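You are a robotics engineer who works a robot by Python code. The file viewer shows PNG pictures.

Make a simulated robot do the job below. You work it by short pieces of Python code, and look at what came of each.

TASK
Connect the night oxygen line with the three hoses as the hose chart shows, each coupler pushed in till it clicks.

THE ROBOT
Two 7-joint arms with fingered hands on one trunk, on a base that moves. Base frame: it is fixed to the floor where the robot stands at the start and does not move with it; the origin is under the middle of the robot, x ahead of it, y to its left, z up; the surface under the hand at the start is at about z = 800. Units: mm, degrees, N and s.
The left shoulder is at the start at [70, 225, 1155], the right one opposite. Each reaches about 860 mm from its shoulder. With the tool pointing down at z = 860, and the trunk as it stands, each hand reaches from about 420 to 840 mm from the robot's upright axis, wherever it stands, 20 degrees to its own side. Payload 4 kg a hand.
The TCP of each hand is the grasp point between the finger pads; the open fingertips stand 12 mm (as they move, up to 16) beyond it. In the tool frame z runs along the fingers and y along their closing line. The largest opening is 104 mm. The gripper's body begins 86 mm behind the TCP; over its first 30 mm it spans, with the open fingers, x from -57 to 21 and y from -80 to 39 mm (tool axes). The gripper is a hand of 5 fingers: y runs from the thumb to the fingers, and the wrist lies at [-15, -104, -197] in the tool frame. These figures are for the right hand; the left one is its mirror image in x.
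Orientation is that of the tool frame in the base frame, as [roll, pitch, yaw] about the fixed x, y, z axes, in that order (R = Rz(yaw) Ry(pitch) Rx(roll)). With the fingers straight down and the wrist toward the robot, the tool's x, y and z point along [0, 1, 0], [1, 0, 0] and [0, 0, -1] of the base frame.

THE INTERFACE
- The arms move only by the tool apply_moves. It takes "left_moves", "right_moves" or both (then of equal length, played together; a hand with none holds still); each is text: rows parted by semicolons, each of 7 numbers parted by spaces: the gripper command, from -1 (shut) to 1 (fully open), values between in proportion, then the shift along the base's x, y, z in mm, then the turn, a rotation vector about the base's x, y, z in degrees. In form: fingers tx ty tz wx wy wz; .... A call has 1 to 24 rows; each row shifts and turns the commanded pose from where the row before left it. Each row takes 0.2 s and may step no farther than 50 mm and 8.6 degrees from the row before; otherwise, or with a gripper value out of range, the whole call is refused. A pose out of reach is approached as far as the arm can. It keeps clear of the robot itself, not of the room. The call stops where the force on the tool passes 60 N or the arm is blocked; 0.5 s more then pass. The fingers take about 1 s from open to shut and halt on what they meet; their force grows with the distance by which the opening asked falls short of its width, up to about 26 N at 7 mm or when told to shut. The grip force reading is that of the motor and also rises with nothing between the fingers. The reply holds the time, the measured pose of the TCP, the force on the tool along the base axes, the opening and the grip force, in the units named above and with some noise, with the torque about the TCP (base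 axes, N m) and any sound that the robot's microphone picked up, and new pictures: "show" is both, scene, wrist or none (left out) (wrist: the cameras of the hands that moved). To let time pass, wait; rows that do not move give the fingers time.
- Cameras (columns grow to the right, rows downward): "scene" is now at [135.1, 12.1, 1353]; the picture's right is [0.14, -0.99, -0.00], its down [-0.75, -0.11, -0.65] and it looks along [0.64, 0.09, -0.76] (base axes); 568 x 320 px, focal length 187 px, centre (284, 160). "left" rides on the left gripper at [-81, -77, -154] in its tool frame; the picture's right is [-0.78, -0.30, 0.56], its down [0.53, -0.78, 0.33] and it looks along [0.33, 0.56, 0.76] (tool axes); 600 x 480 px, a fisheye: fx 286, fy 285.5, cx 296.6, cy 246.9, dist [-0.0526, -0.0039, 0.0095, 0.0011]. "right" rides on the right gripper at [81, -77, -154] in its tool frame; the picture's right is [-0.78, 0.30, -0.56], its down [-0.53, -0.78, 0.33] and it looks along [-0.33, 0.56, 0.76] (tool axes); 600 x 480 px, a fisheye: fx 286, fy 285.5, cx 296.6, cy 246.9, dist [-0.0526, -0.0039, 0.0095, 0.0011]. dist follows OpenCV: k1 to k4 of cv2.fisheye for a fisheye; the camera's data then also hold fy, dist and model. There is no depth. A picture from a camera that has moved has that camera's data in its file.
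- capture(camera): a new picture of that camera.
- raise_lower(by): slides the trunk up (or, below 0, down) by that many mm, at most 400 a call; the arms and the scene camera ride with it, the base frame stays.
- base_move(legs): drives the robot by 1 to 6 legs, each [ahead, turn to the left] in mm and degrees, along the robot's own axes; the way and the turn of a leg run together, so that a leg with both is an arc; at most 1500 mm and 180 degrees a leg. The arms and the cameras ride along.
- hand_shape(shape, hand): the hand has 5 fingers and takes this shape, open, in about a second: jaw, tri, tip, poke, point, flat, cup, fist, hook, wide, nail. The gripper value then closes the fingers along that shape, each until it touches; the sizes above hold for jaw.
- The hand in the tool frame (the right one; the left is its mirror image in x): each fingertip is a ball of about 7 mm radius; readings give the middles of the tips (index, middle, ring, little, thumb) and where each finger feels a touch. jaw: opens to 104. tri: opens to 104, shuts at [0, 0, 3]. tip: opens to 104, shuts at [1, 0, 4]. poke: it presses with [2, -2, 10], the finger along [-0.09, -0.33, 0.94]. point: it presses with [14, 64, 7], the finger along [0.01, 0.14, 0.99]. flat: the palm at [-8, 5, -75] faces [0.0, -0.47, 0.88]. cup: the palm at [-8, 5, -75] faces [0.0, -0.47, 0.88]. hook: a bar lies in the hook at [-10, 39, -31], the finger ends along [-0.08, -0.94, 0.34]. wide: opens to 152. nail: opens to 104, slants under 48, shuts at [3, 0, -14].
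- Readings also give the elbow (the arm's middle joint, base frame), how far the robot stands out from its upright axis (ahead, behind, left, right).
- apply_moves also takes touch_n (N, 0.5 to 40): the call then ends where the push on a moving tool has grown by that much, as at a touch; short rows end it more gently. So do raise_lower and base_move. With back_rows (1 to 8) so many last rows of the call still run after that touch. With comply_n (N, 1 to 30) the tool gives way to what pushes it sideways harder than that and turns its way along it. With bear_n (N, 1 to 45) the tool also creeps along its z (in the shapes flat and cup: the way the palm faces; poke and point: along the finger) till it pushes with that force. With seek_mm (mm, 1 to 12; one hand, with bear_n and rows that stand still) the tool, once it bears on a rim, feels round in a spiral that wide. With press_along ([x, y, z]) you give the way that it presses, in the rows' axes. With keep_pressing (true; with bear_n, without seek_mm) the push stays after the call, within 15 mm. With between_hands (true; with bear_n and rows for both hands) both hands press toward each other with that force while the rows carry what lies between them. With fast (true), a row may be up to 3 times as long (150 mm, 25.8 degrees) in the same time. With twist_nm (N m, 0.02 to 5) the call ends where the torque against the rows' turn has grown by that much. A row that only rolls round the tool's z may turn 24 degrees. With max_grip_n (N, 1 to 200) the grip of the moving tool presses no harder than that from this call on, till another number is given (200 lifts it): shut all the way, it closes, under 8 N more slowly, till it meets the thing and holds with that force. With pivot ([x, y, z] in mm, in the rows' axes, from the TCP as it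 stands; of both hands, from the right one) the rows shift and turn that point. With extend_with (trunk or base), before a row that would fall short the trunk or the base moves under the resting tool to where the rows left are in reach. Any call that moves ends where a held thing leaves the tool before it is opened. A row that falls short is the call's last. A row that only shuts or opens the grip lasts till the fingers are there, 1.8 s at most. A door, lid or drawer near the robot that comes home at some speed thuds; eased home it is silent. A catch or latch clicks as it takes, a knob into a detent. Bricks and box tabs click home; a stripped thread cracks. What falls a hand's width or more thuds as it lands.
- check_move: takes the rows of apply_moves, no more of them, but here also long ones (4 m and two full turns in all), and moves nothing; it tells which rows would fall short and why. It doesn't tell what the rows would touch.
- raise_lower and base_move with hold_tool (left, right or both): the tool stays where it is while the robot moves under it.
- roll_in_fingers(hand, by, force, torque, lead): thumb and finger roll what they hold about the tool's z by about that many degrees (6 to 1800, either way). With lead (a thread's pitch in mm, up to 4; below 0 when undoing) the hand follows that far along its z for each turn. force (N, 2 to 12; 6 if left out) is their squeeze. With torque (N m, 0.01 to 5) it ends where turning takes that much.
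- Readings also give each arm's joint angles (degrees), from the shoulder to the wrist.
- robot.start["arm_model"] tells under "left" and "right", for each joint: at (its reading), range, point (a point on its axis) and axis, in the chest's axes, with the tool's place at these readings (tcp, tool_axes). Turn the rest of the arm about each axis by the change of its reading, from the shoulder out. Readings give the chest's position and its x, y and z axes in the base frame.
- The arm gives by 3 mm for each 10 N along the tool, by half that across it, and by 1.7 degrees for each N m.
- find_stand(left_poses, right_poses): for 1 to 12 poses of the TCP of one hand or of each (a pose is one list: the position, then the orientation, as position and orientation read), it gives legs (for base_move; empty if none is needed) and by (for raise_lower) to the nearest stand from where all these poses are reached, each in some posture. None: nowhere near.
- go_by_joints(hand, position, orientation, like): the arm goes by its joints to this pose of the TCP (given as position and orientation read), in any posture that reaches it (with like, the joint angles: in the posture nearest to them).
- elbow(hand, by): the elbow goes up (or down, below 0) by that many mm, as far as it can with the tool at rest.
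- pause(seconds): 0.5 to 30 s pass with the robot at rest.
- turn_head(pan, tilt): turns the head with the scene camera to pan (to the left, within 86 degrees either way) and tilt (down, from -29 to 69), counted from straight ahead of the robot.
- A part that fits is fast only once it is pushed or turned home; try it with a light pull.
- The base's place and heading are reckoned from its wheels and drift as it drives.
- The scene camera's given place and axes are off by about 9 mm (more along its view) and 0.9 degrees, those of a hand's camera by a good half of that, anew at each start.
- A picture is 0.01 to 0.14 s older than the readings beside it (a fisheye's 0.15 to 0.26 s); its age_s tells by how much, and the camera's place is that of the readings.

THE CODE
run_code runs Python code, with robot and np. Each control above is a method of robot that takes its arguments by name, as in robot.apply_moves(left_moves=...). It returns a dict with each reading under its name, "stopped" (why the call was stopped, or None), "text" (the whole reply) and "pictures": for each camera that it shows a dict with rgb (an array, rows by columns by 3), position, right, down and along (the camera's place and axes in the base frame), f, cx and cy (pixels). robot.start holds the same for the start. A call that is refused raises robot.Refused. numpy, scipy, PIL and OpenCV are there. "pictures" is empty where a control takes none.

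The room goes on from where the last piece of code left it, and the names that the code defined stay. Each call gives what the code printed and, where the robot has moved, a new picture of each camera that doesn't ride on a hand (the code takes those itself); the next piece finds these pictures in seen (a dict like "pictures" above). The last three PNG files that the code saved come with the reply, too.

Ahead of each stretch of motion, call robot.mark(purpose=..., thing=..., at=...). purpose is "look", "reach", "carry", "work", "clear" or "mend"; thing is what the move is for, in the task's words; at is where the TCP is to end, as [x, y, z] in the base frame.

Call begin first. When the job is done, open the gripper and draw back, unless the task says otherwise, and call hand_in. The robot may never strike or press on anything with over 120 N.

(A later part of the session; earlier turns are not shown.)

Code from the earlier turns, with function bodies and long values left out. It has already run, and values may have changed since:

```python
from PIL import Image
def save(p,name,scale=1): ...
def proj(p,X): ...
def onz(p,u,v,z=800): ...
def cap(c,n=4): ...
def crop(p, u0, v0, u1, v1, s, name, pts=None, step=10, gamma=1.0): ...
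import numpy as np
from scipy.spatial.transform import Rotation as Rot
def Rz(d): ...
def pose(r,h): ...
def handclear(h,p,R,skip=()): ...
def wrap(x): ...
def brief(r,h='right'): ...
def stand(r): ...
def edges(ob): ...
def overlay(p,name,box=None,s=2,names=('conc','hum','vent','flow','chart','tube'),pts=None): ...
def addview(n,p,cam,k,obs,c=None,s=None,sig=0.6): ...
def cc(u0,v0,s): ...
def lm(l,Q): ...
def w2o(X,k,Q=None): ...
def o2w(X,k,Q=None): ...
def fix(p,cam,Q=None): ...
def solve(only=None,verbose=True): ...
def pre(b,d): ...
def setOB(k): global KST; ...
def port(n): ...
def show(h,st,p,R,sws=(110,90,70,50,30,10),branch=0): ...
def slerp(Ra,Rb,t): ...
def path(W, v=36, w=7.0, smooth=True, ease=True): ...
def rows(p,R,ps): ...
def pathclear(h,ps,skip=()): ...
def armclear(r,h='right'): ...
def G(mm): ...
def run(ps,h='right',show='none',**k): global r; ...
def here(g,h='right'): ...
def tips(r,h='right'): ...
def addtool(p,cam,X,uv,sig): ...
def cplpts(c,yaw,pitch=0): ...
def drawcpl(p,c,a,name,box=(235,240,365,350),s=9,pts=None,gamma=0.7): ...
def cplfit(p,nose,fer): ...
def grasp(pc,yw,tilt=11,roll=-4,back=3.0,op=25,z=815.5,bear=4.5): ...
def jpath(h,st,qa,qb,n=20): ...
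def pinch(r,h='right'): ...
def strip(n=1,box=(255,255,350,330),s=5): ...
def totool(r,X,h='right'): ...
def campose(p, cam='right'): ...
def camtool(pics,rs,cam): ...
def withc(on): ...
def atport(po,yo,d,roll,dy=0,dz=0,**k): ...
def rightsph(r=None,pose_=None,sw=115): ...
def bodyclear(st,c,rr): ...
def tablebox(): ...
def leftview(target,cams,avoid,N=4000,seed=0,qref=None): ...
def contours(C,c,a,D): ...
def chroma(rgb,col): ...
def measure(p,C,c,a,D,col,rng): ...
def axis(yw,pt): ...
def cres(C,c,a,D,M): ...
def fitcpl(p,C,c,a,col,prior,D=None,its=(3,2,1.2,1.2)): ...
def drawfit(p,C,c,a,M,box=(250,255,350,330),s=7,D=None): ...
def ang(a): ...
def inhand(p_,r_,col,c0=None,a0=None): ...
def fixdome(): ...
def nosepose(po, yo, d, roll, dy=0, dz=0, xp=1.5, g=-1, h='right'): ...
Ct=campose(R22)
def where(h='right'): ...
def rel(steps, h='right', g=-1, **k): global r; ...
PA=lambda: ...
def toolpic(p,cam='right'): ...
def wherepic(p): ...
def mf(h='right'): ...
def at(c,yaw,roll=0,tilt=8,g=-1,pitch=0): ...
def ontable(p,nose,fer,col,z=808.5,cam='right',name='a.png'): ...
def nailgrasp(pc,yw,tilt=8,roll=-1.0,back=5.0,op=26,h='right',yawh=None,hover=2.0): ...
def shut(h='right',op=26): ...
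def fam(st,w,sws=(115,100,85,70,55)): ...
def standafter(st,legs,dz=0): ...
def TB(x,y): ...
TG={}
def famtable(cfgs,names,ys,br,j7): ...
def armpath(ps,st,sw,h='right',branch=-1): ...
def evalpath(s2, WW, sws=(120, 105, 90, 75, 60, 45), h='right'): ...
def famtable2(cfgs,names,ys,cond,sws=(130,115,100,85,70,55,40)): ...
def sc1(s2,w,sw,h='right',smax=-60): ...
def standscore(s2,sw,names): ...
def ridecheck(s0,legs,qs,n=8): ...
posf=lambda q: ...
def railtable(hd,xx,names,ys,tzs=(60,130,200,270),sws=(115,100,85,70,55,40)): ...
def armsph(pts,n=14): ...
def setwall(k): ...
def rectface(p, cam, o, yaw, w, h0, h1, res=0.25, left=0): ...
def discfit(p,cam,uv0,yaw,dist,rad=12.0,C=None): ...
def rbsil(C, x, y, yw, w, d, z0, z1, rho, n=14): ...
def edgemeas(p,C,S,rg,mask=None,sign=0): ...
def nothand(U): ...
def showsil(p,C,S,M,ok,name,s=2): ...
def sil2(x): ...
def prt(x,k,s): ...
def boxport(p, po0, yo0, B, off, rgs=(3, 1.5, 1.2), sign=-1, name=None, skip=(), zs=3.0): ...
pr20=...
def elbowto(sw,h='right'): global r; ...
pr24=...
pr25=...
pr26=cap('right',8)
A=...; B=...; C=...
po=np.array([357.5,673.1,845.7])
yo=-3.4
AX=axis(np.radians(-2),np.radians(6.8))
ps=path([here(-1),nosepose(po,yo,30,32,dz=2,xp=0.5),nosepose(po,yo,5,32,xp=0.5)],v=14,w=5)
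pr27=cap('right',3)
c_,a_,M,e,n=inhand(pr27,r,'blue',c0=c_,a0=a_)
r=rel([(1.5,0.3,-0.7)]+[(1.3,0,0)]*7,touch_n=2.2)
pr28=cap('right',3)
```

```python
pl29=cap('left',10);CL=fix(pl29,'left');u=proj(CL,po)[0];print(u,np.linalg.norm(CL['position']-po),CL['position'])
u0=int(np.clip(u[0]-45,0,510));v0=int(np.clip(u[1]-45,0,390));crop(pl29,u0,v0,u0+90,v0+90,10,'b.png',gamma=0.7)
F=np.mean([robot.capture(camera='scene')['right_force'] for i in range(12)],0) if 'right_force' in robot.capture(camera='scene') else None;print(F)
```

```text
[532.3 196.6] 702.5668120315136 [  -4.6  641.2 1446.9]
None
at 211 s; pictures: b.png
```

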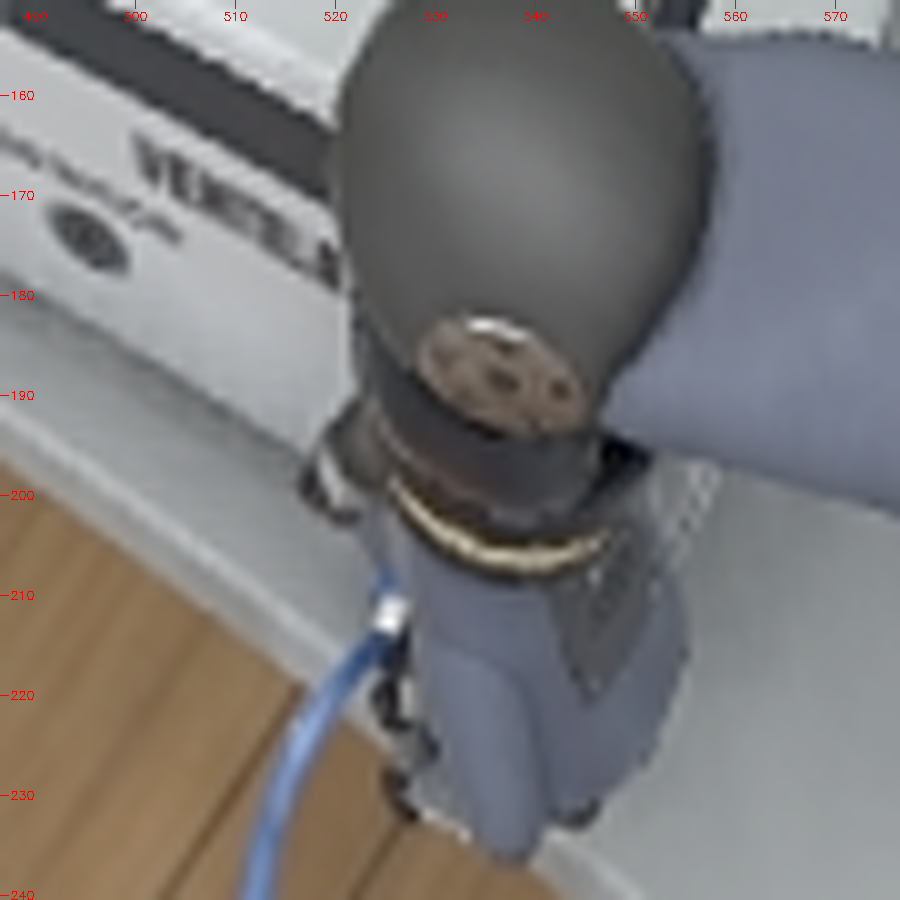

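```python
r=rel([(1,0,0)]*2+[(0,0,0)]*4);where();print(mf(),r['right_ft_torque'],r['right_width'],r['right_touch'],r['right_fingertips'][0],r['right_fingertips'][4])
robot.capture(camera='right');pr30=cap('right',3);print(wherepic(pr30))
```

```text
nose in port frame [ 2.7 -0.7 -1. ] axis [0.  0.9] F [-0.3 -0.9 -1.5]
[-0.8 -0.3 -0.5] [-0.01, -0.02, -0.01] 9.5 [[2.7, 5.7, -12.0], None, None, None, [2.6, -8.5, -13.2]] [5.1, 10.8, -14.0] [3.0, -13.9, -15.3]
(array([ 3.1, -0.1,  0.2]), array([0. , 0.9]))
at 212 s; pictures: scene
```

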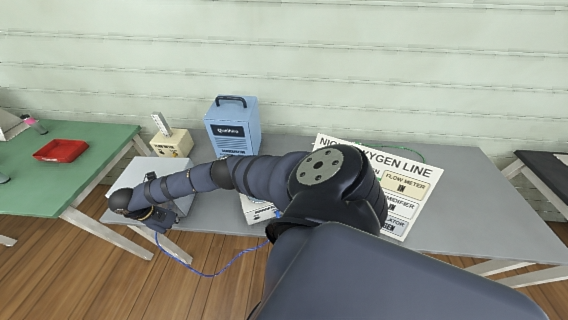

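```python
r=rel([(1.2,-0.1,-0.1)]*5,touch_n=2.8);print(r['stopped']);where()
r=rel([(0,0,0)]*3);where();print(mf(),r['right_ft_torque'],r['right_width'],r['right_touch'])
robot.capture(camera='right');pr30=cap('right',3);print(wherepic(pr30))
pl30=cap('left',10);crop(pl30,u0,v0,u0+90,v0+90,10,'b.png',gamma=0.7)
```

```text
stopped in row 5 (right hand): the force on the tool changed by as much as was asked; the commanded pose now lies on the row's line, as far along as the tool got
nose in port frame [ 6.1 -1.  -0.7] axis [0.  0.9] F [-1.5 -0.6 -0.5]
nose in port frame [ 6.1 -1.  -0.7] axis [0.  0.9] F [-2.3 -1.2 -0.2]
[-2.  -0.2 -0.2] [0.01, -0.01, 0.01] 8.9 [[1.5, 4.4, -11.9], None, None, None, [3.1, -9.8, -13.4]]
(array([ 4.9, -0.8, -0.3]), array([-0. ,  0.8]))
at 214 s; pictures: scene, b.png
```

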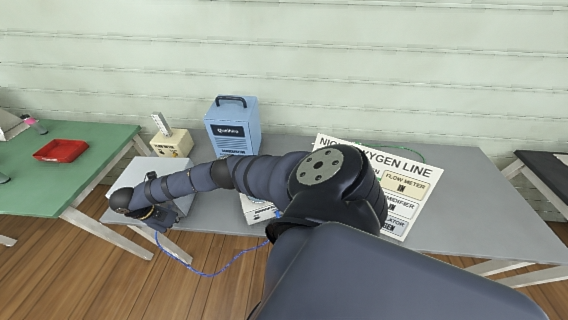

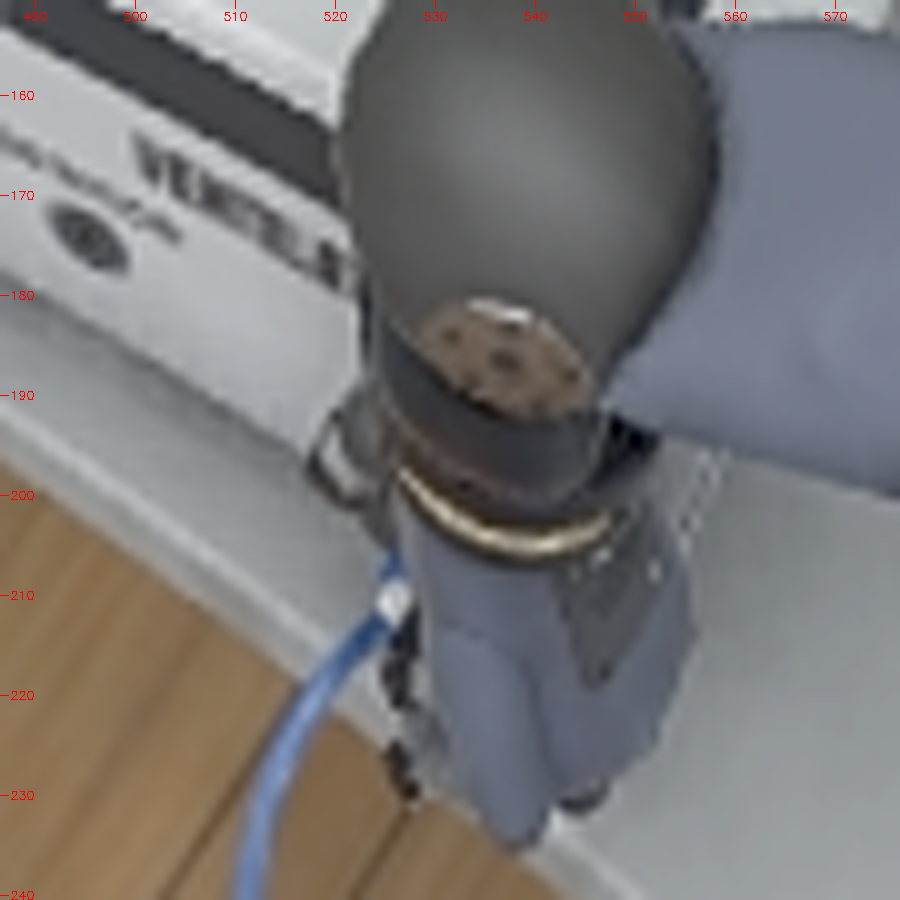

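```python
r=rel([(0,0,0)]*4,bear_n=12,press_along=PA(),comply_n=1.5,max_grip_n=12);brief(r);where()
if 'snap' not in r['text'] and r['right_width']>6:
    r=rel([(0,0,0)]*4,bear_n=16,press_along=PA(),comply_n=1.5,max_grip_n=16);brief(r);where()
pl31=cap('left',6);crop(pl31,u0,v0,u0+90,v0+90,10,'b.png',gamma=0.7)
```

```text
t 215.3 stopped: None
 pos [332.6, 679.3, 832.6] ori [-147.8, -5.5, -8.8] F [-6.9, 0.0, 0.1] T [-0.01, -0.08, -0.15] w 7.9 gf 12.3
 q [54.4, 17.9, -68.1, 54.2, -126.6, 84.0, 18.5] elbow [325.5, 371.4, 1129.8] base [-89.2, 193.4, 65.6] chest [-93.5, 191.3, 1309.1]
 | right_mean force: [-5.35, -0.23, -0.52]
 | right_fingertips: [[5.2, 10.1, -12.5], [-7.7, -1.9, -58.9], [-25.1, -4.6, -65.3], [-37.1, -5.8, -69.9], [1.4, -12.5, -14.4]]
 | right_touch: [[4.0, 6.1, -12.7], -, -, -, [2.1, -7.5, -14.0]]
 | right joints allow a turn about the tool's z of: [190.0, -120.0]
nose in port frame [ 9.7 -1.  -1.3] axis [-0.1  0.8] F [-6.9 -0.4  0.1]
t 216.7 stopped: None
 pos [335.3, 678.6, 832.5] ori [-147.8, -4.5, -9.7] F [-14.5, -0.7, -0.9] T [0.06, 0.02, -0.49] w 6.5 gf 15.5
 q [54.3, 18.1, -67.4, 53.8, -125.7, 83.6, 18.5] elbow [329.2, 365.8, 1126.8] base [-89.2, 193.4, 65.6] chest [-94.8, 192.8, 1310.1]
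 | right_mean force: [-12.68, -1.05, -1.21]
 | right_fingertips: [[13.0, 9.2, -12.0], [-7.7, -1.9, -58.9], [-25.1, -4.6, -65.3], [-37.1, -5.8, -69.9], [1.2, -12.7, -15.1]]
 | right_touch: [[12.9, 3.9, -8.7], -, -, -, [2.6, -8.2, -12.5]]
 | right joints allow a turn about the tool's z of: [190.0, -120.0]
nose in port frame [12.6 -2.2 -2. ] axis [-1.  -0.2] F [-14.4  -1.6  -0.9]
at 217 s; pictures: scene, b.png
```

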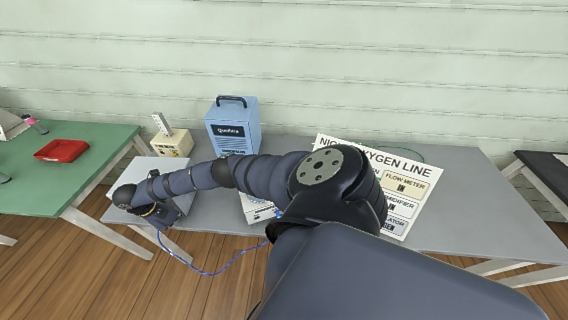

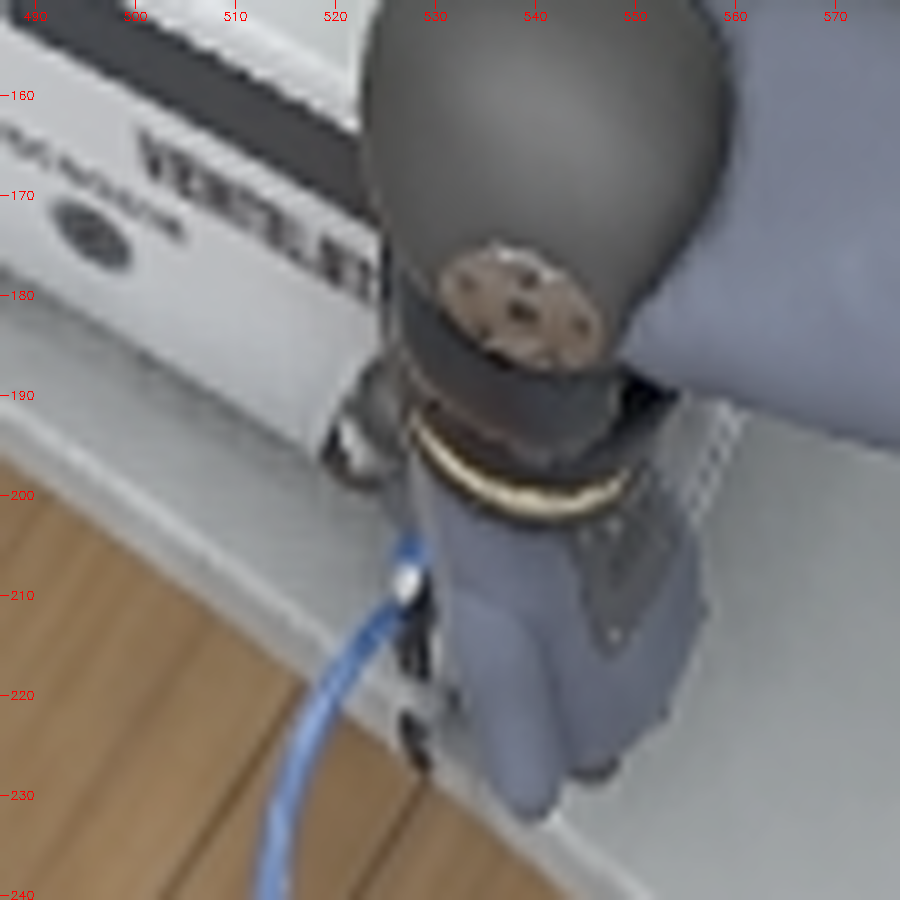

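```python
r=rel([(-2.5,0,0)]*3+[(0,0,0)]*3,max_grip_n=5);brief(r);where();print(mf())
pl31=cap('left',6);crop(pl31,u0,v0,u0+90,v0+90,10,'b.png',gamma=0.7)
```

```text
t 218.3 stopped: None
 pos [336.8, 680.0, 834.1] ori [-147.9, -5.1, -9.4] F [0.3, 2.3, 2.5] T [-0.05, -0.01, -0.02] w 7.7 gf 5.1
 q [54.4, 18.2, -67.8, 54.1, -126.2, 84.0, 18.5] elbow [327.6, 367.8, 1126.9] base [-89.2, 193.4, 65.6] chest [-93.7, 191.4, 1309.3]
 | right_mean force: [0.37, 1.81, 2.8]
 | right_fingertips: [[3.7, 10.5, -13.2], [-8.1, -2.3, -58.5], [-25.1, -4.6, -65.3], [-37.1, -5.8, -69.9], [-1.1, -13.9, -14.7]]
 | right_touch: [[2.8, 6.7, -12.1], -, -, -, [0.5, -9.5, -14.2]]
 | right joints allow a turn about the tool's z of: [190.0, -120.0]
nose in port frame [13.9 -0.5 -0. ] axis [-0.7  0.4] F [0.2 2.3 2.5]
[0.3 1.8 2.8]
at 218 s; pictures: scene, b.png
```

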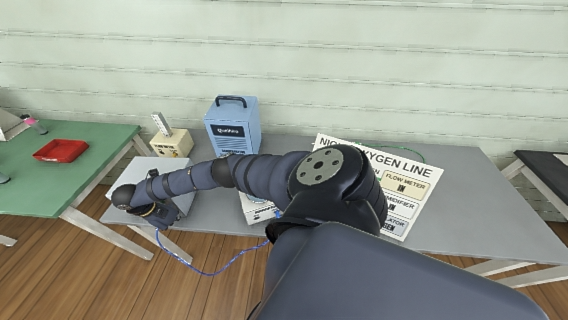

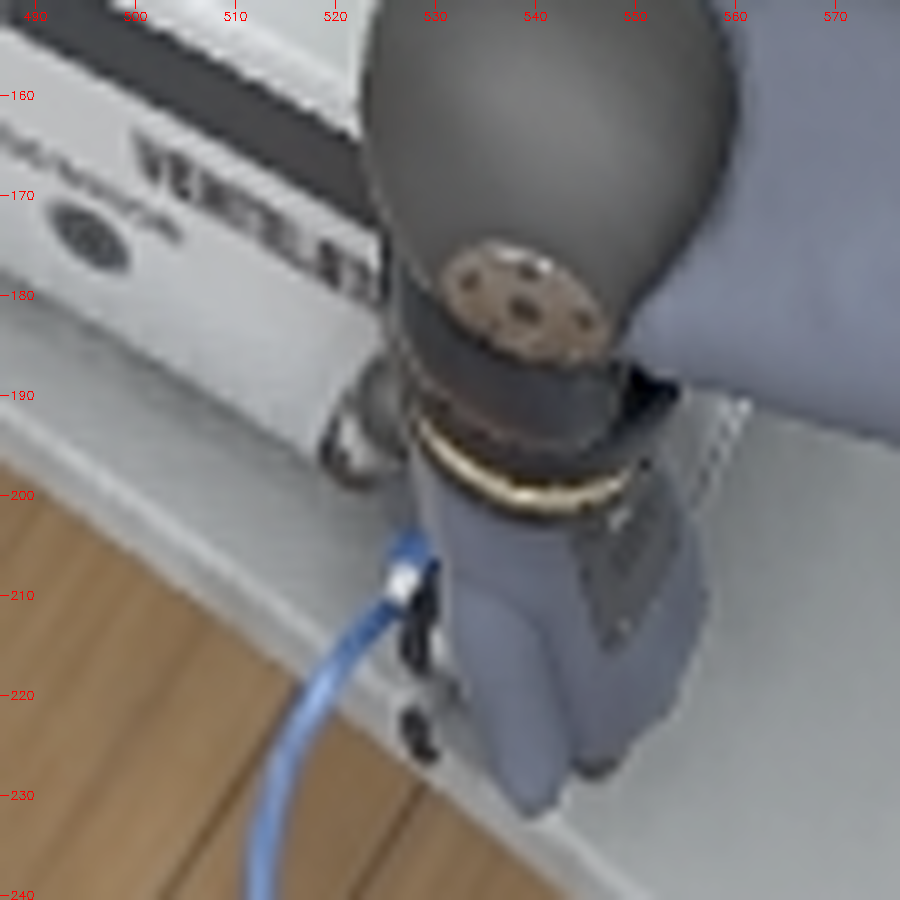

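```python
robot.mark(purpose='mend',thing='pinch on the blue coupler in ventilator OXYGEN',at=r['right_position'])
r=rel([(0,0.9,1.5),(0,0,0),(0,0,0),(0,0,0)]);where();print(mf(),r['right_fingertips'][0],r['right_fingertips'][4],r['right_width'])
pl31=cap('left',6);crop(pl31,u0,v0,u0+90,v0+90,10,'b.png',gamma=0.7)
```

```text
nose in port frame [15.1 -1.7  1. ] axis [-0.6  0.3] F [ 1.2  1.5 -0.7]
[ 1.1  0.9 -0. ] [3.1, 9.6, -13.8] [0.3, -13.9, -15.0] 7.9
at 219 s; pictures: scene, b.png
```

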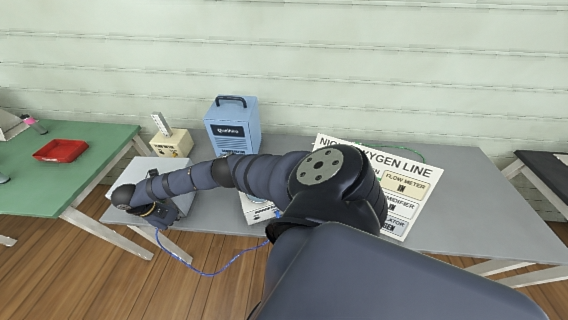

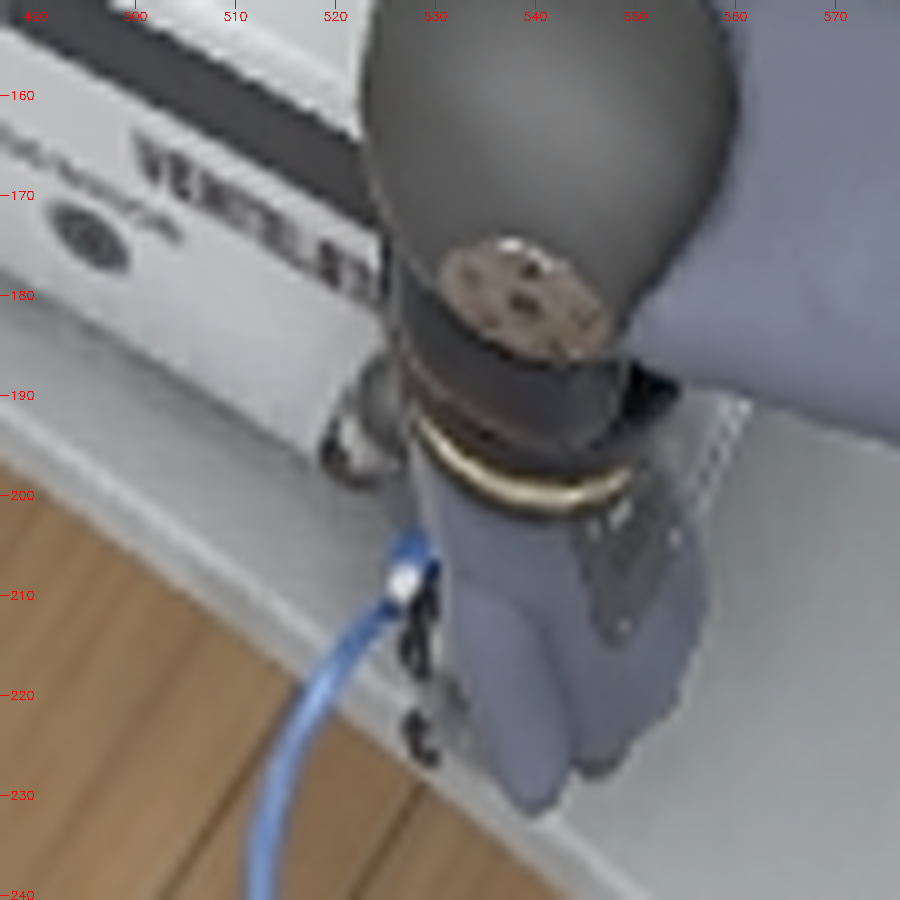

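```python
r=rel([(0,0.5,0)],g=G(19));print(r['right_width'],mf())
p,R=pose(r,'right');pp=np.array([2.4,-1,-14.3]);R2=Rot.from_rotvec(R[:,1]*np.radians(2.5)).as_matrix()@R
if ang(Rz(-yo)@R2@AX)[1]<ang(Rz(-yo)@R@AX)[1]: R2=Rot.from_rotvec(-R[:,1]*np.radians(2.5)).as_matrix()@R
print((Rz(-yo)@R[:,2]),(Rz(-yo)@R2[:,2]))
p2=p+R@pp-R2@pp+Rz(yo)@[-6.5,0,0]
r=robot.apply_moves(right_moves=rows(p,R,[((p+p2)/2,slerp(R,R2,.5),G(19)),(p2,R2,G(19))]),show='none');where();print(r['right_touch'] if 'right_touch' in r else None)
pl31=cap('left',6);crop(pl31,u0,v0,u0+90,v0+90,10,'b.png',gamma=0.7)
```

```text
18.6 [-0.   0.4 -0.7]
[ 0.1  0.5 -0.8] [ 0.2  0.5 -0.8]
nose in port frame [ 6.9 -0.6  1.6] axis [-1.8  2.7] F [-0.9 -0.5  0.8]
None
at 221 s; pictures: scene, b.png
```

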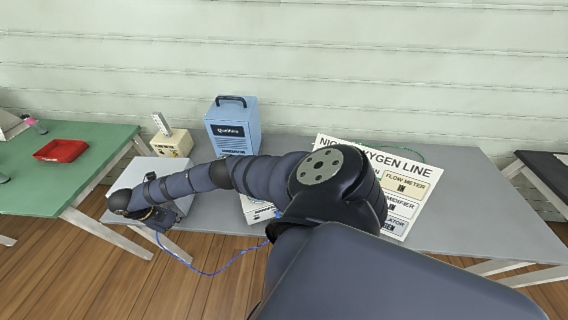

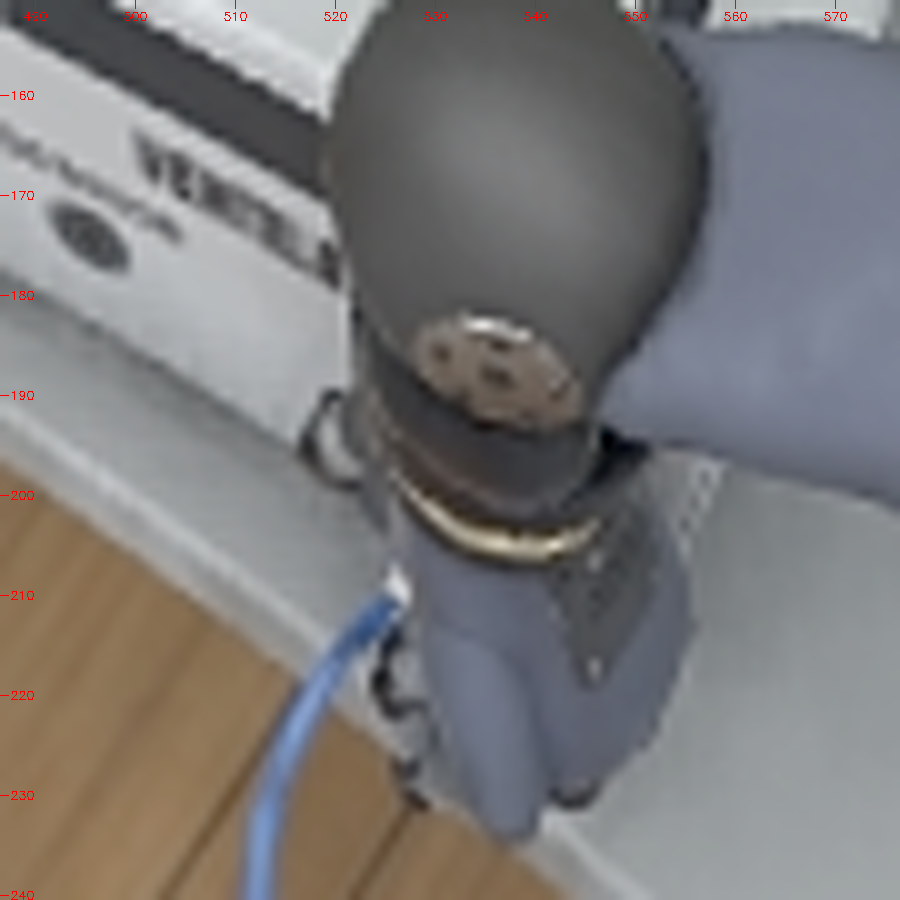

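```python
r=rel([(0.5,0.6,-1.2)],g=G(19))
r=rel([(0,0,0)]*4,g=-1,max_grip_n=7);brief(r);where();print(mf())
```

```text
t 223.8 stopped: None
 pos [331.6, 681.4, 834.3] ori [-147.4, -7.4, -10.5] F [-1.0, 0.7, 0.3] T [-0.03, 0.0, 0.01] w 9.4 gf 6.6
 q [54.6, 17.1, -68.9, 54.5, -128.0, 84.6, 21.7] elbow [325.5, 370.0, 1129.1] base [-89.2, 193.4, 65.6] chest [-93.5, 191.4, 1309.3]
 | right_mean force: [-0.27, 0.15, 0.01]
 | right_fingertips: [[3.1, 10.9, -13.6], [-8.7, -1.6, -56.0], [-24.9, -7.3, -63.6], [-36.3, -7.4, -68.4], [2.5, -13.2, -15.4]]
 | right_touch: [[2.7, 5.8, -12.5], -, -, -, [3.3, -8.4, -14.1]]
 | right joints allow a turn about the tool's z of: [190.0, -120.0]
nose in port frame [ 8.  -0.1  1.6] axis [-1.8  2.7] F [-1.   0.6  0.3]
[-0.3  0.1  0. ]
at 224 s; pictures: scene
```

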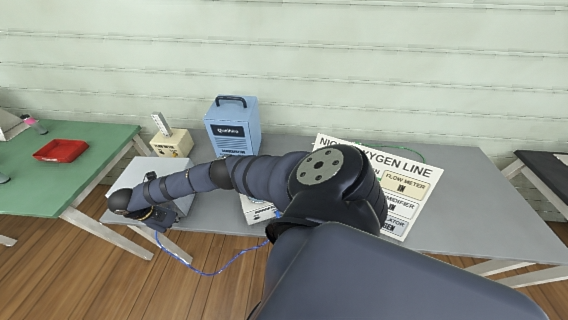

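```python
robot.mark(purpose='work',thing='push blue coupler into ventilator OXYGEN',at=(np.array(r['right_position'])+9*np.array(PA())).round().tolist())
r=rel([(0,0,0)]*4,bear_n=15,press_along=PA(),comply_n=1.5,max_grip_n=12);brief(r);where()
pl31=cap('left',6);crop(pl31,u0,v0,u0+90,v0+90,10,'b.png',gamma=0.7)
```

```text
t 224.9 stopped: None
 pos [336.0, 680.6, 834.3] ori [-147.5, -7.2, -10.2] F [-9.7, -0.4, -0.3] T [0.0, -0.1, -0.08] w 8.7 gf 11.7
 q [54.8, 17.5, -68.8, 53.8, -127.5, 84.1, 20.6] elbow [325.0, 372.7, 1128.5] base [-89.2, 193.4, 65.6] chest [-94.2, 191.3, 1309.4]
 | right_mean force: [-8.19, -0.39, -0.05]
 | right_fingertips: [[3.1, 11.4, -12.7], [-9.2, -2.7, -58.5], [-24.9, -5.5, -65.6], [-37.1, -6.0, -70.4], [0.9, -12.5, -15.6]]
 | right_touch: [[1.5, 6.2, -11.9], -, -, -, [1.2, -8.4, -14.5]]
 | right joints allow a turn about the tool's z of: [190.0, -120.0]
nose in port frame [12.5 -0.4  1.5] axis [-1.5  2.5] F [-9.7 -1.  -0.3]
at 225 s; pictures: scene, b.png
```

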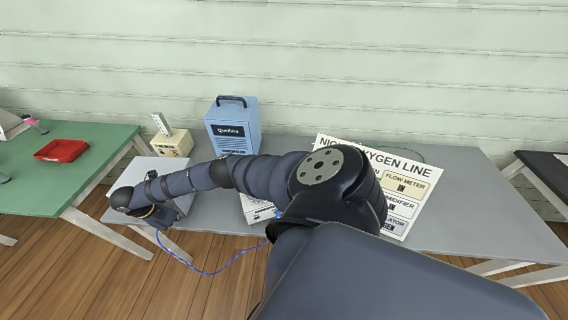

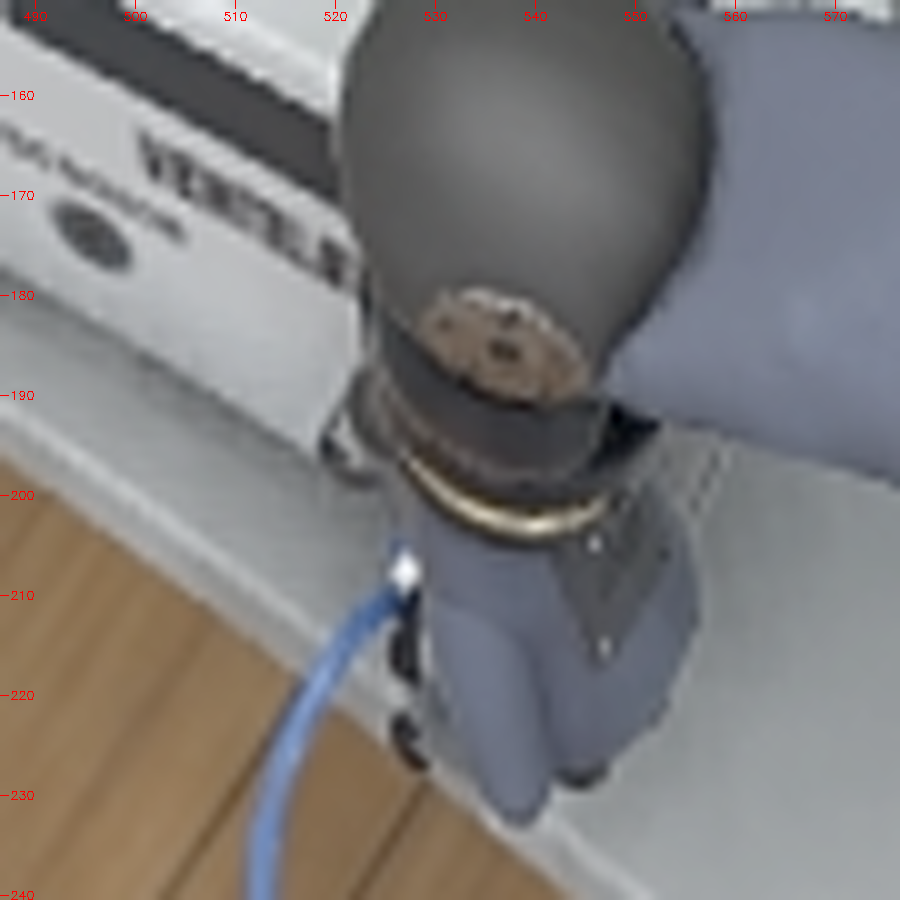

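```python
r=rel([(0,0,0)]*4,bear_n=17,press_along=PA(),comply_n=1.5,max_grip_n=13);brief(r);where()
pl31=cap('left',6);crop(pl31,u0,v0,u0+90,v0+90,10,'b.png',gamma=0.7)
```

```text
t 226.0 stopped: None
 pos [341.9, 680.4, 835.6] ori [-147.5, -7.4, -10.6] F [-12.9, -0.3, 0.0] T [0.02, -0.12, -0.11] w 8.6 gf 13.3
 q [54.9, 17.7, -68.9, 53.4, -127.5, 83.9, 20.5] elbow [327.1, 372.0, 1129.6] base [-89.2, 193.4, 65.6] chest [-94.6, 191.7, 1309.3]
 | right_mean force: [-11.09, -0.04, 0.27]
 | right_fingertips: [[3.1, 11.4, -12.7], [-9.2, -2.7, -58.5], [-25.1, -3.8, -64.5], [-37.1, -6.0, -70.4], [0.4, -13.1, -16.1]]
 | right_touch: [[1.4, 5.8, -12.2], -, -, -, [0.3, -6.5, -14.2]]
 | right joints allow a turn about the tool's z of: [190.0, -120.0]
 | heard: snap
nose in port frame [18.3 -0.5  2.9] axis [-1.9  2.7] F [-12.9  -1.1   0. ]
at 226 s; pictures: scene, b.png
```

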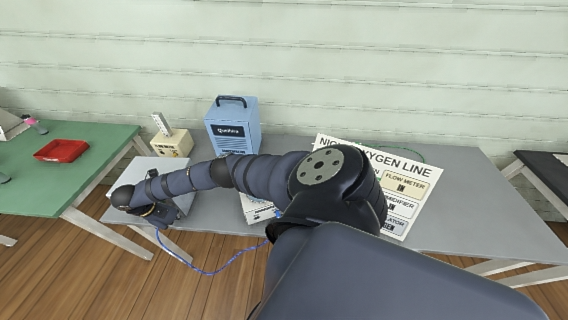

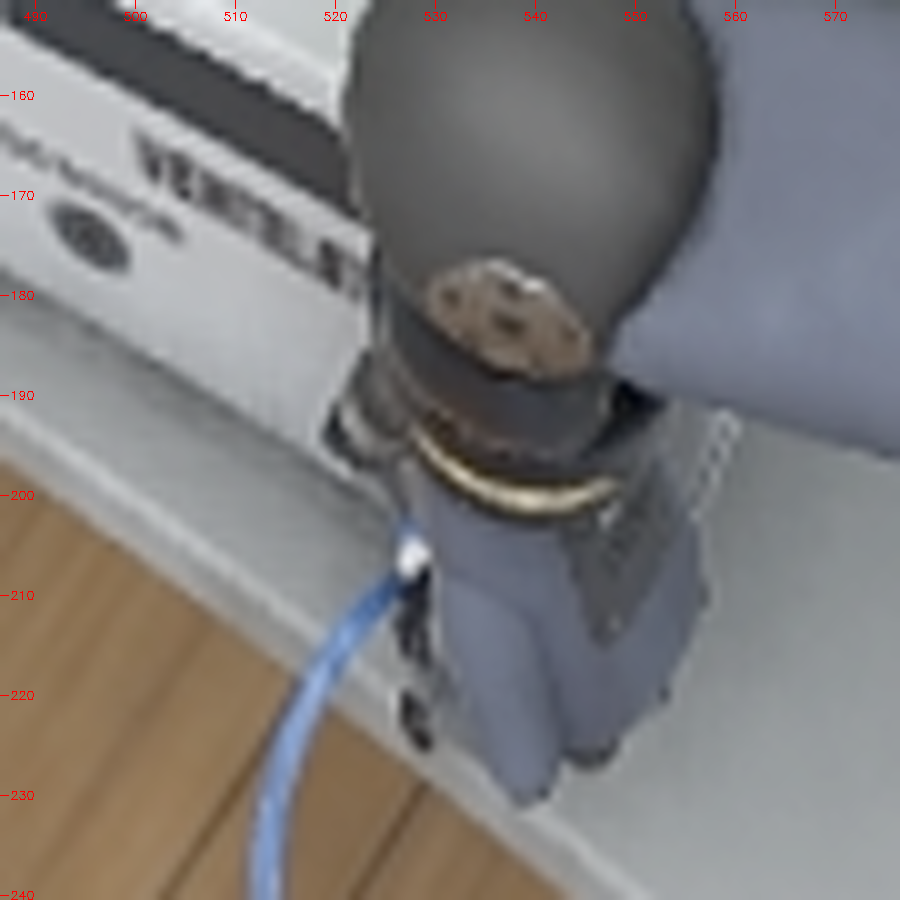

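```python
r=rel([(-2.7,0,0)]*4+[(0,0,0)]*2);where();f=mf();print(f,r['right_width'])
if f[0]<4.5:
    r=rel([(-(6-f[0])/1.6/2,0,0)]*2+[(0,0,0)]*2);where();f=mf();print(f,r['right_width'])
pl31=cap('left',6);crop(pl31,u0,v0,u0+90,v0+90,10,'b.png',gamma=0.7)
```

```text
nose in port frame [16.9 -1.4  2. ] axis [-2.   2.9] F [-1.8  1.4 -0.2]
[-2.1  1.1 -0.1] 8.1
nose in port frame [16.6 -1.1  0.9] axis [-2.  3.] F [5.3 1.1 1. ]
[4.8 0.8 0.8] 8.0
at 228 s; pictures: scene, b.png
```

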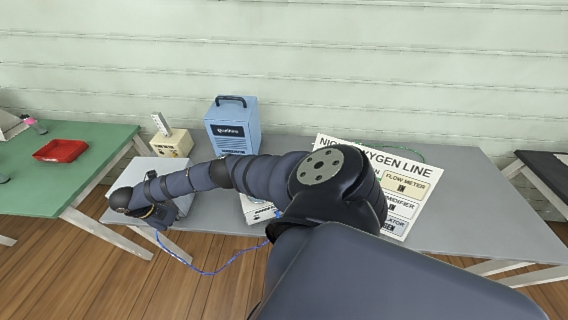

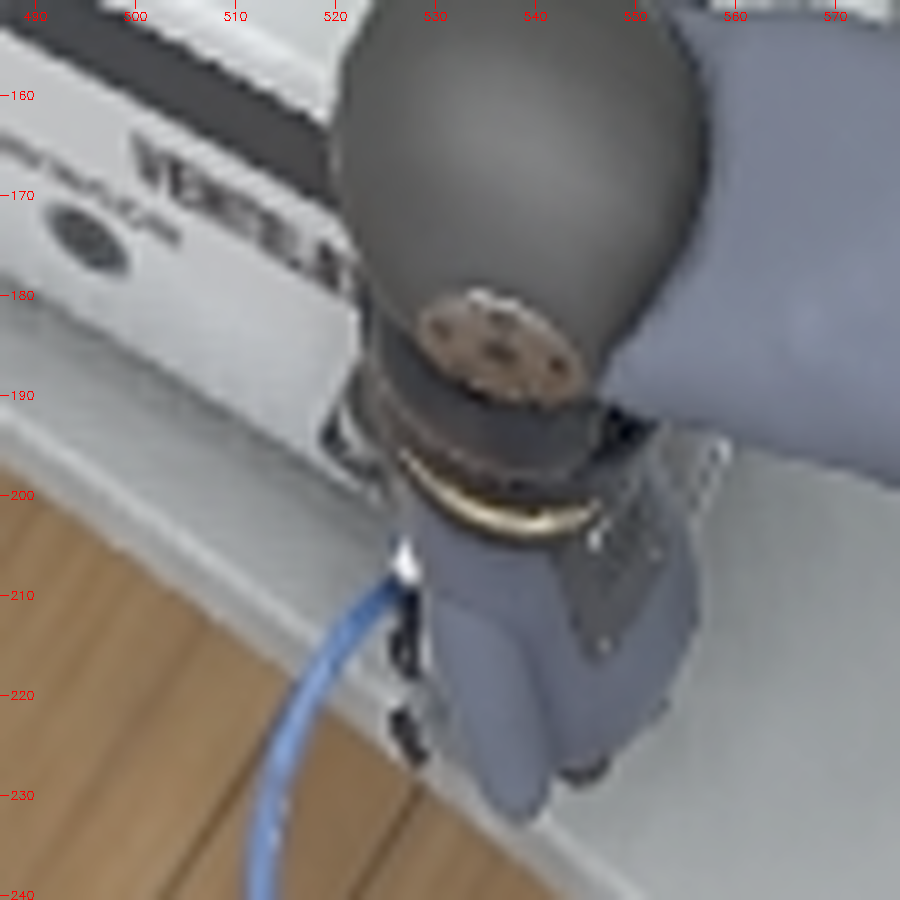

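```python
robot.mark(purpose='clear',thing='blue coupler in ventilator OXYGEN',at=[262,610,985])
r=rel([(3,0.4,0.4)],g=-1);r=rel([(0,0,0)],g=G(32))
PP=np.array([2.6,-1.0,-14.3]);withc(False);st=stand(r)
p,R=pose(r,'right');b=Rz(yo)@[-1,0,0]
W=[here(G(32)),(p+5*b-22*R[:,2],R,G(32)),(p+40*b-22*R[:,2]+[0,0,45],R,G(32)),at((262,615,985),20,22,8,G(28))]
ps=path(W,v=28);print(pathclear('right',ps),[a[3][0][:2] for a in armpath(ps,st,110,branch=1)])
run(ps);brief(r);print(armclear(r))
robot.capture(camera='right');pr32=cap('right',3);save(pr32,'b.png',2)
```

```text
(15.6, 'vent', 13, 0) [(30, 100.5), (27, 105.1), (25, 109.9), (21, 114.6), (18, 117.8), (14, 120.7), (10, 124.4), (7, 128.8), (5, 130.8)]
t 232.5 stopped: None
 pos [261.4, 618.1, 971.8] ori [-158.0, -7.8, 16.9] F [0.2, -0.3, 0.4] T [0.03, 0.01, 0.02] w 28.8 gf 0.2
 q [68.1, 26.9, -79.8, 88.8, -111.8, 106.3, 19.5] elbow [376.3, 365.2, 1197.6] base [-89.2, 193.4, 65.6] chest [-92.9, 191.8, 1310.2]
 | right_fingertips: [[1.6, 21.2, -14.0], [-9.2, -3.8, -47.7], [-24.9, -8.0, -55.2], [-36.1, -8.2, -62.1], [1.4, -22.6, -14.6]]
 | right joints allow a turn about the tool's z of: [200.0, -110.0]
('arm', (153.9, 'cap', 5), 'hand', (84.3, 'vent', 9), 'swivel', 103, 'margin', 9)
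at 233 s; pictures: scene, b.png
```

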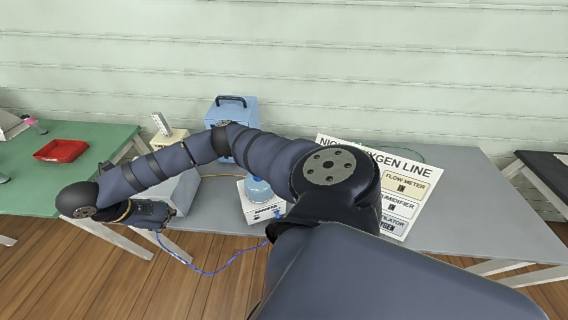

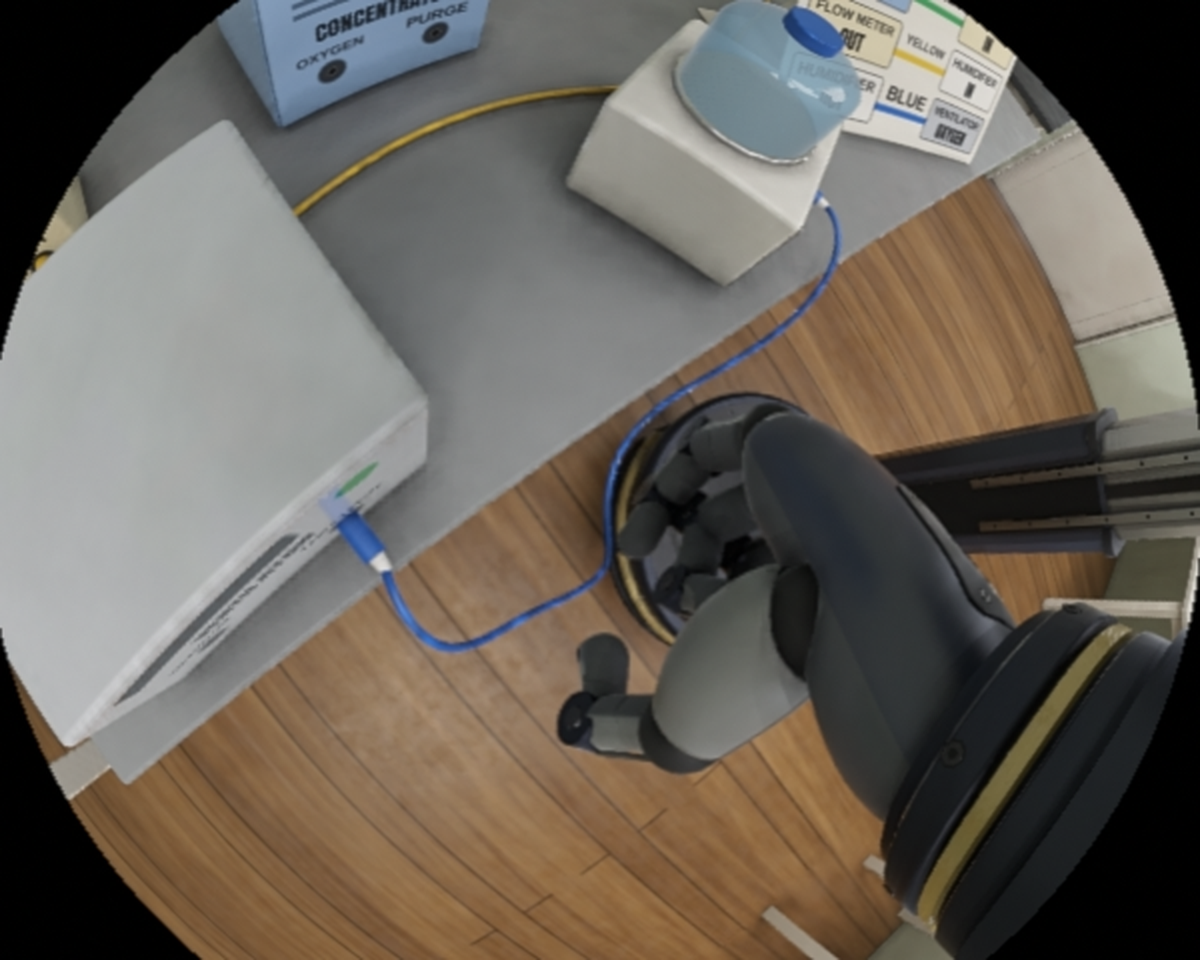

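```python
C=fix(pr24,'right');print(onz(C,316/2,19/2,808),onz(C,284/2,29/2,808))
C=fix(pr20,'right');print([onz(C,*np.array(u)/2,808) for u in [(750,376),(733,375),(868,406),(856,400),(868,430),(855,423)]])
cy=np.array([772,22,809.]);ph,yh=port('humI');print(ph,yh)
TG['y1']=[(ro,at(cy-5*axis(np.radians(97),0),y,ro,8)) for ro in (-4,4) for y in (87,)]
TG['g2']=[(ro,at((734,-197,809),78,ro,8)) for ro in (-4,4)]
TG['g1']=[(ro,at((772,-208,809),78,ro,8)) for ro in (-6,2)]
TG['stage']=[(ro,at((735,215,809),80,ro,8)) for ro in (-4,4)]
TG['humI']=[(ro,at(ph-18*axis(np.radians(yh),0),yh,ro,8)) for ro in (10,25,38)]
for n in ('y1','g2','g1','stage','humI'): print(n,[(ro,handclear('right',*w[:2])[:2]) for ro,w in TG[n]])
for hd,xx in ((90,-10),(90,-50),(75,-10),(105,-10)):
    railtable(hd,xx,['y1','humI','g2','g1','stage'],[-400,-330,-260,-190,-120,-50,20,90,160],tzs=(60,120,180,240,285))
```

```text
[769.3  23.8 808. ] [766.3  56.3 808. ]
[array([770.9,  24.3, 808. ]), array([767.5,  51.5, 808. ]), array([ 765.2, -207.2,  808. ]), array([ 770.4, -180. ,  808. ]), array([ 725.5, -193.3,  808. ]), array([ 732.5, -164.9,  808. ])]
[324.1 325.9 844.6] 17.991487434360643
y1 [(-4, (19.2, 'wall')), (4, (16.0, 'wall'))]
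g2 [(-4, (32.7, 'wall')), (4, (29.8, 'wall'))]
g1 [(-6, (-5.6, 'wall')), (2, (-8.7, 'wall'))]
stage [(-4, (45.1, 'conc')), (4, (46.3, 'conc'))]
humI [(10, (7.2, 'hum')), (25, (7.3, 'hum')), (38, (-1.9, 'cap'))]
heading 90 x -10
                  -400           -330           -260           -190           -120            -50             20             90            160
    y1  12/ -4@40 z60  41/  4@55 z60  49/  4@55 z60  38/  4@40 z60  32/  4@40 z60  30/  4@85 z240 25/  4@85 z240 14/  4@55 z60  13/ -4@40 z240
  humI         .       42/ 38@85 z60  52/ 38@85 z180 46/ 38@85 z180 46/ 25@85 z285 40/ 25@85 z240 37/ 10@85 z285 38/ 10@85 z285 33/ 10@85 z285
    g2  43/  4@40 z60  34/  4@40 z60  24/  4@85 z285 25/  4@100z285 28/  4@100z240 13/ -4@40 z240 18/ -4@40 z240  6/ -4@55 z180        .      
    g1  39/  2@40 z120 32/  2@55 z180 28/  2@85 z240 30/  2@100z240 23/  2@100z180 15/ -6@85 z180 10/ -6@55 z180        .              .      
 stage         .              .              .              .        8/ -4@40 z240 22/  4@40 z180 25/  4@40 z285 20/  4@40 z60  14/  4@40 z60 
heading 90 x -50
                  -400           -330           -260           -190           -120            -50             20             90            160
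    y1         .       16/ -4@40 z60  43/  4@55 z60  42/  4@55 z60  33/  4@70 z180 30/  4@70 z180 21/  4@70 z180 11/  4@55 z60         .      
  humI         .       42/ 38@85 z60  53/ 38@85 z180 46/ 38@85 z180 45/ 25@85 z285 39/ 25@85 z240 36/ 10@85 z285 36/ 10@85 z285 33/ 10@70 z285
    g2  46/  4@55 z120 36/  4@55 z180 29/  4@70 z180 27/  4@85 z240 18/  4@85 z180 14/ -4@40 z240  8/ -4@40 z180        .              .      
    g1  48/  2@55 z60  39/  2@70 z120 32/  2@85 z180 33/  2@85 z180 20/ -6@85 z180 13/  2@70 z60         .              .              .      
 stage         .              .              .              .              .       19/ -4@40 z240 26/  4@40 z240 24/  4@70 z285 20/  4@40 z60 
heading 75 x -10
                  -400           -330           -260           -190           -120            -50             20             90            160
    y1         .       30/ -4@55 z60  45/  4@70 z60  40/  4@55 z120 34/  4@55 z120 28/  4@55 z120 27/  4@40 z60  27/  4@85 z240 18/  4@70 z180
  humI         .              .       35/ 38@85 z60  44/ 38@85 z120 43/ 38@85 z120 39/ 25@85 z240 37/ 25@85 z180 32/ 10@85 z240 29/ 10@100z285
    g2  41/  4@55 z180 34/  4@55 z240 29/  4@40 z60  25/  4@40 z60  24/  4@100z285 29/  4@100z240 17/  4@85 z180 18/ -4@40 z240 12/ -4@55 z180
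    g1  42/  2@55 z120 36/  2@55 z180 33/  2@55 z60  29/  2@40 z60  27/  2@100z240 27/  2@85 z180 18/ -6@85 z180 14/ -6@40 z180        .      
 stage         .              .              .              .              .       12/  4@40 z180 25/  4@40 z240 18/  4@40 z285 18/  4@40 z60 
heading 105 x -10
                  -400           -330           -260           -190           -120            -50             20             90            160
    y1  25/ -4@40 z60  41/  4@40 z60  29/  4@85 z120 30/  4@85 z180 21/  4@70 z240 13/  4@85 z180  9/ -4@40 z240        .              .      
  humI  41/ 38@85 z60  50/ 38@85 z180 49/ 38@70 z285 47/ 25@85 z285 48/ 25@70 z285 45/ 10@70 z285 45/ 10@70 z285 38/ 10@70 z285 28/ 10@70 z285
    g2  24/  4@70 z180 30/  4@70 z240 27/  4@100z240 22/  4@85 z240  9/  4@85 z180        .        5/ -4@55 z180        .              .      
    g1  31/  2@85 z180 24/  2@85 z180 23/  2@100z180 19/  2@100z180 13/ -6@85 z180  9/ -6@40 z180        .              .              .      
 stage         .              .              .              .       14/ -4@40 z240 25/  4@40 z240 23/  4@40 z285 13/  4@40 z60  16/  4@100z285
at 233 s; pictures: none, as the robot has not moved
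```

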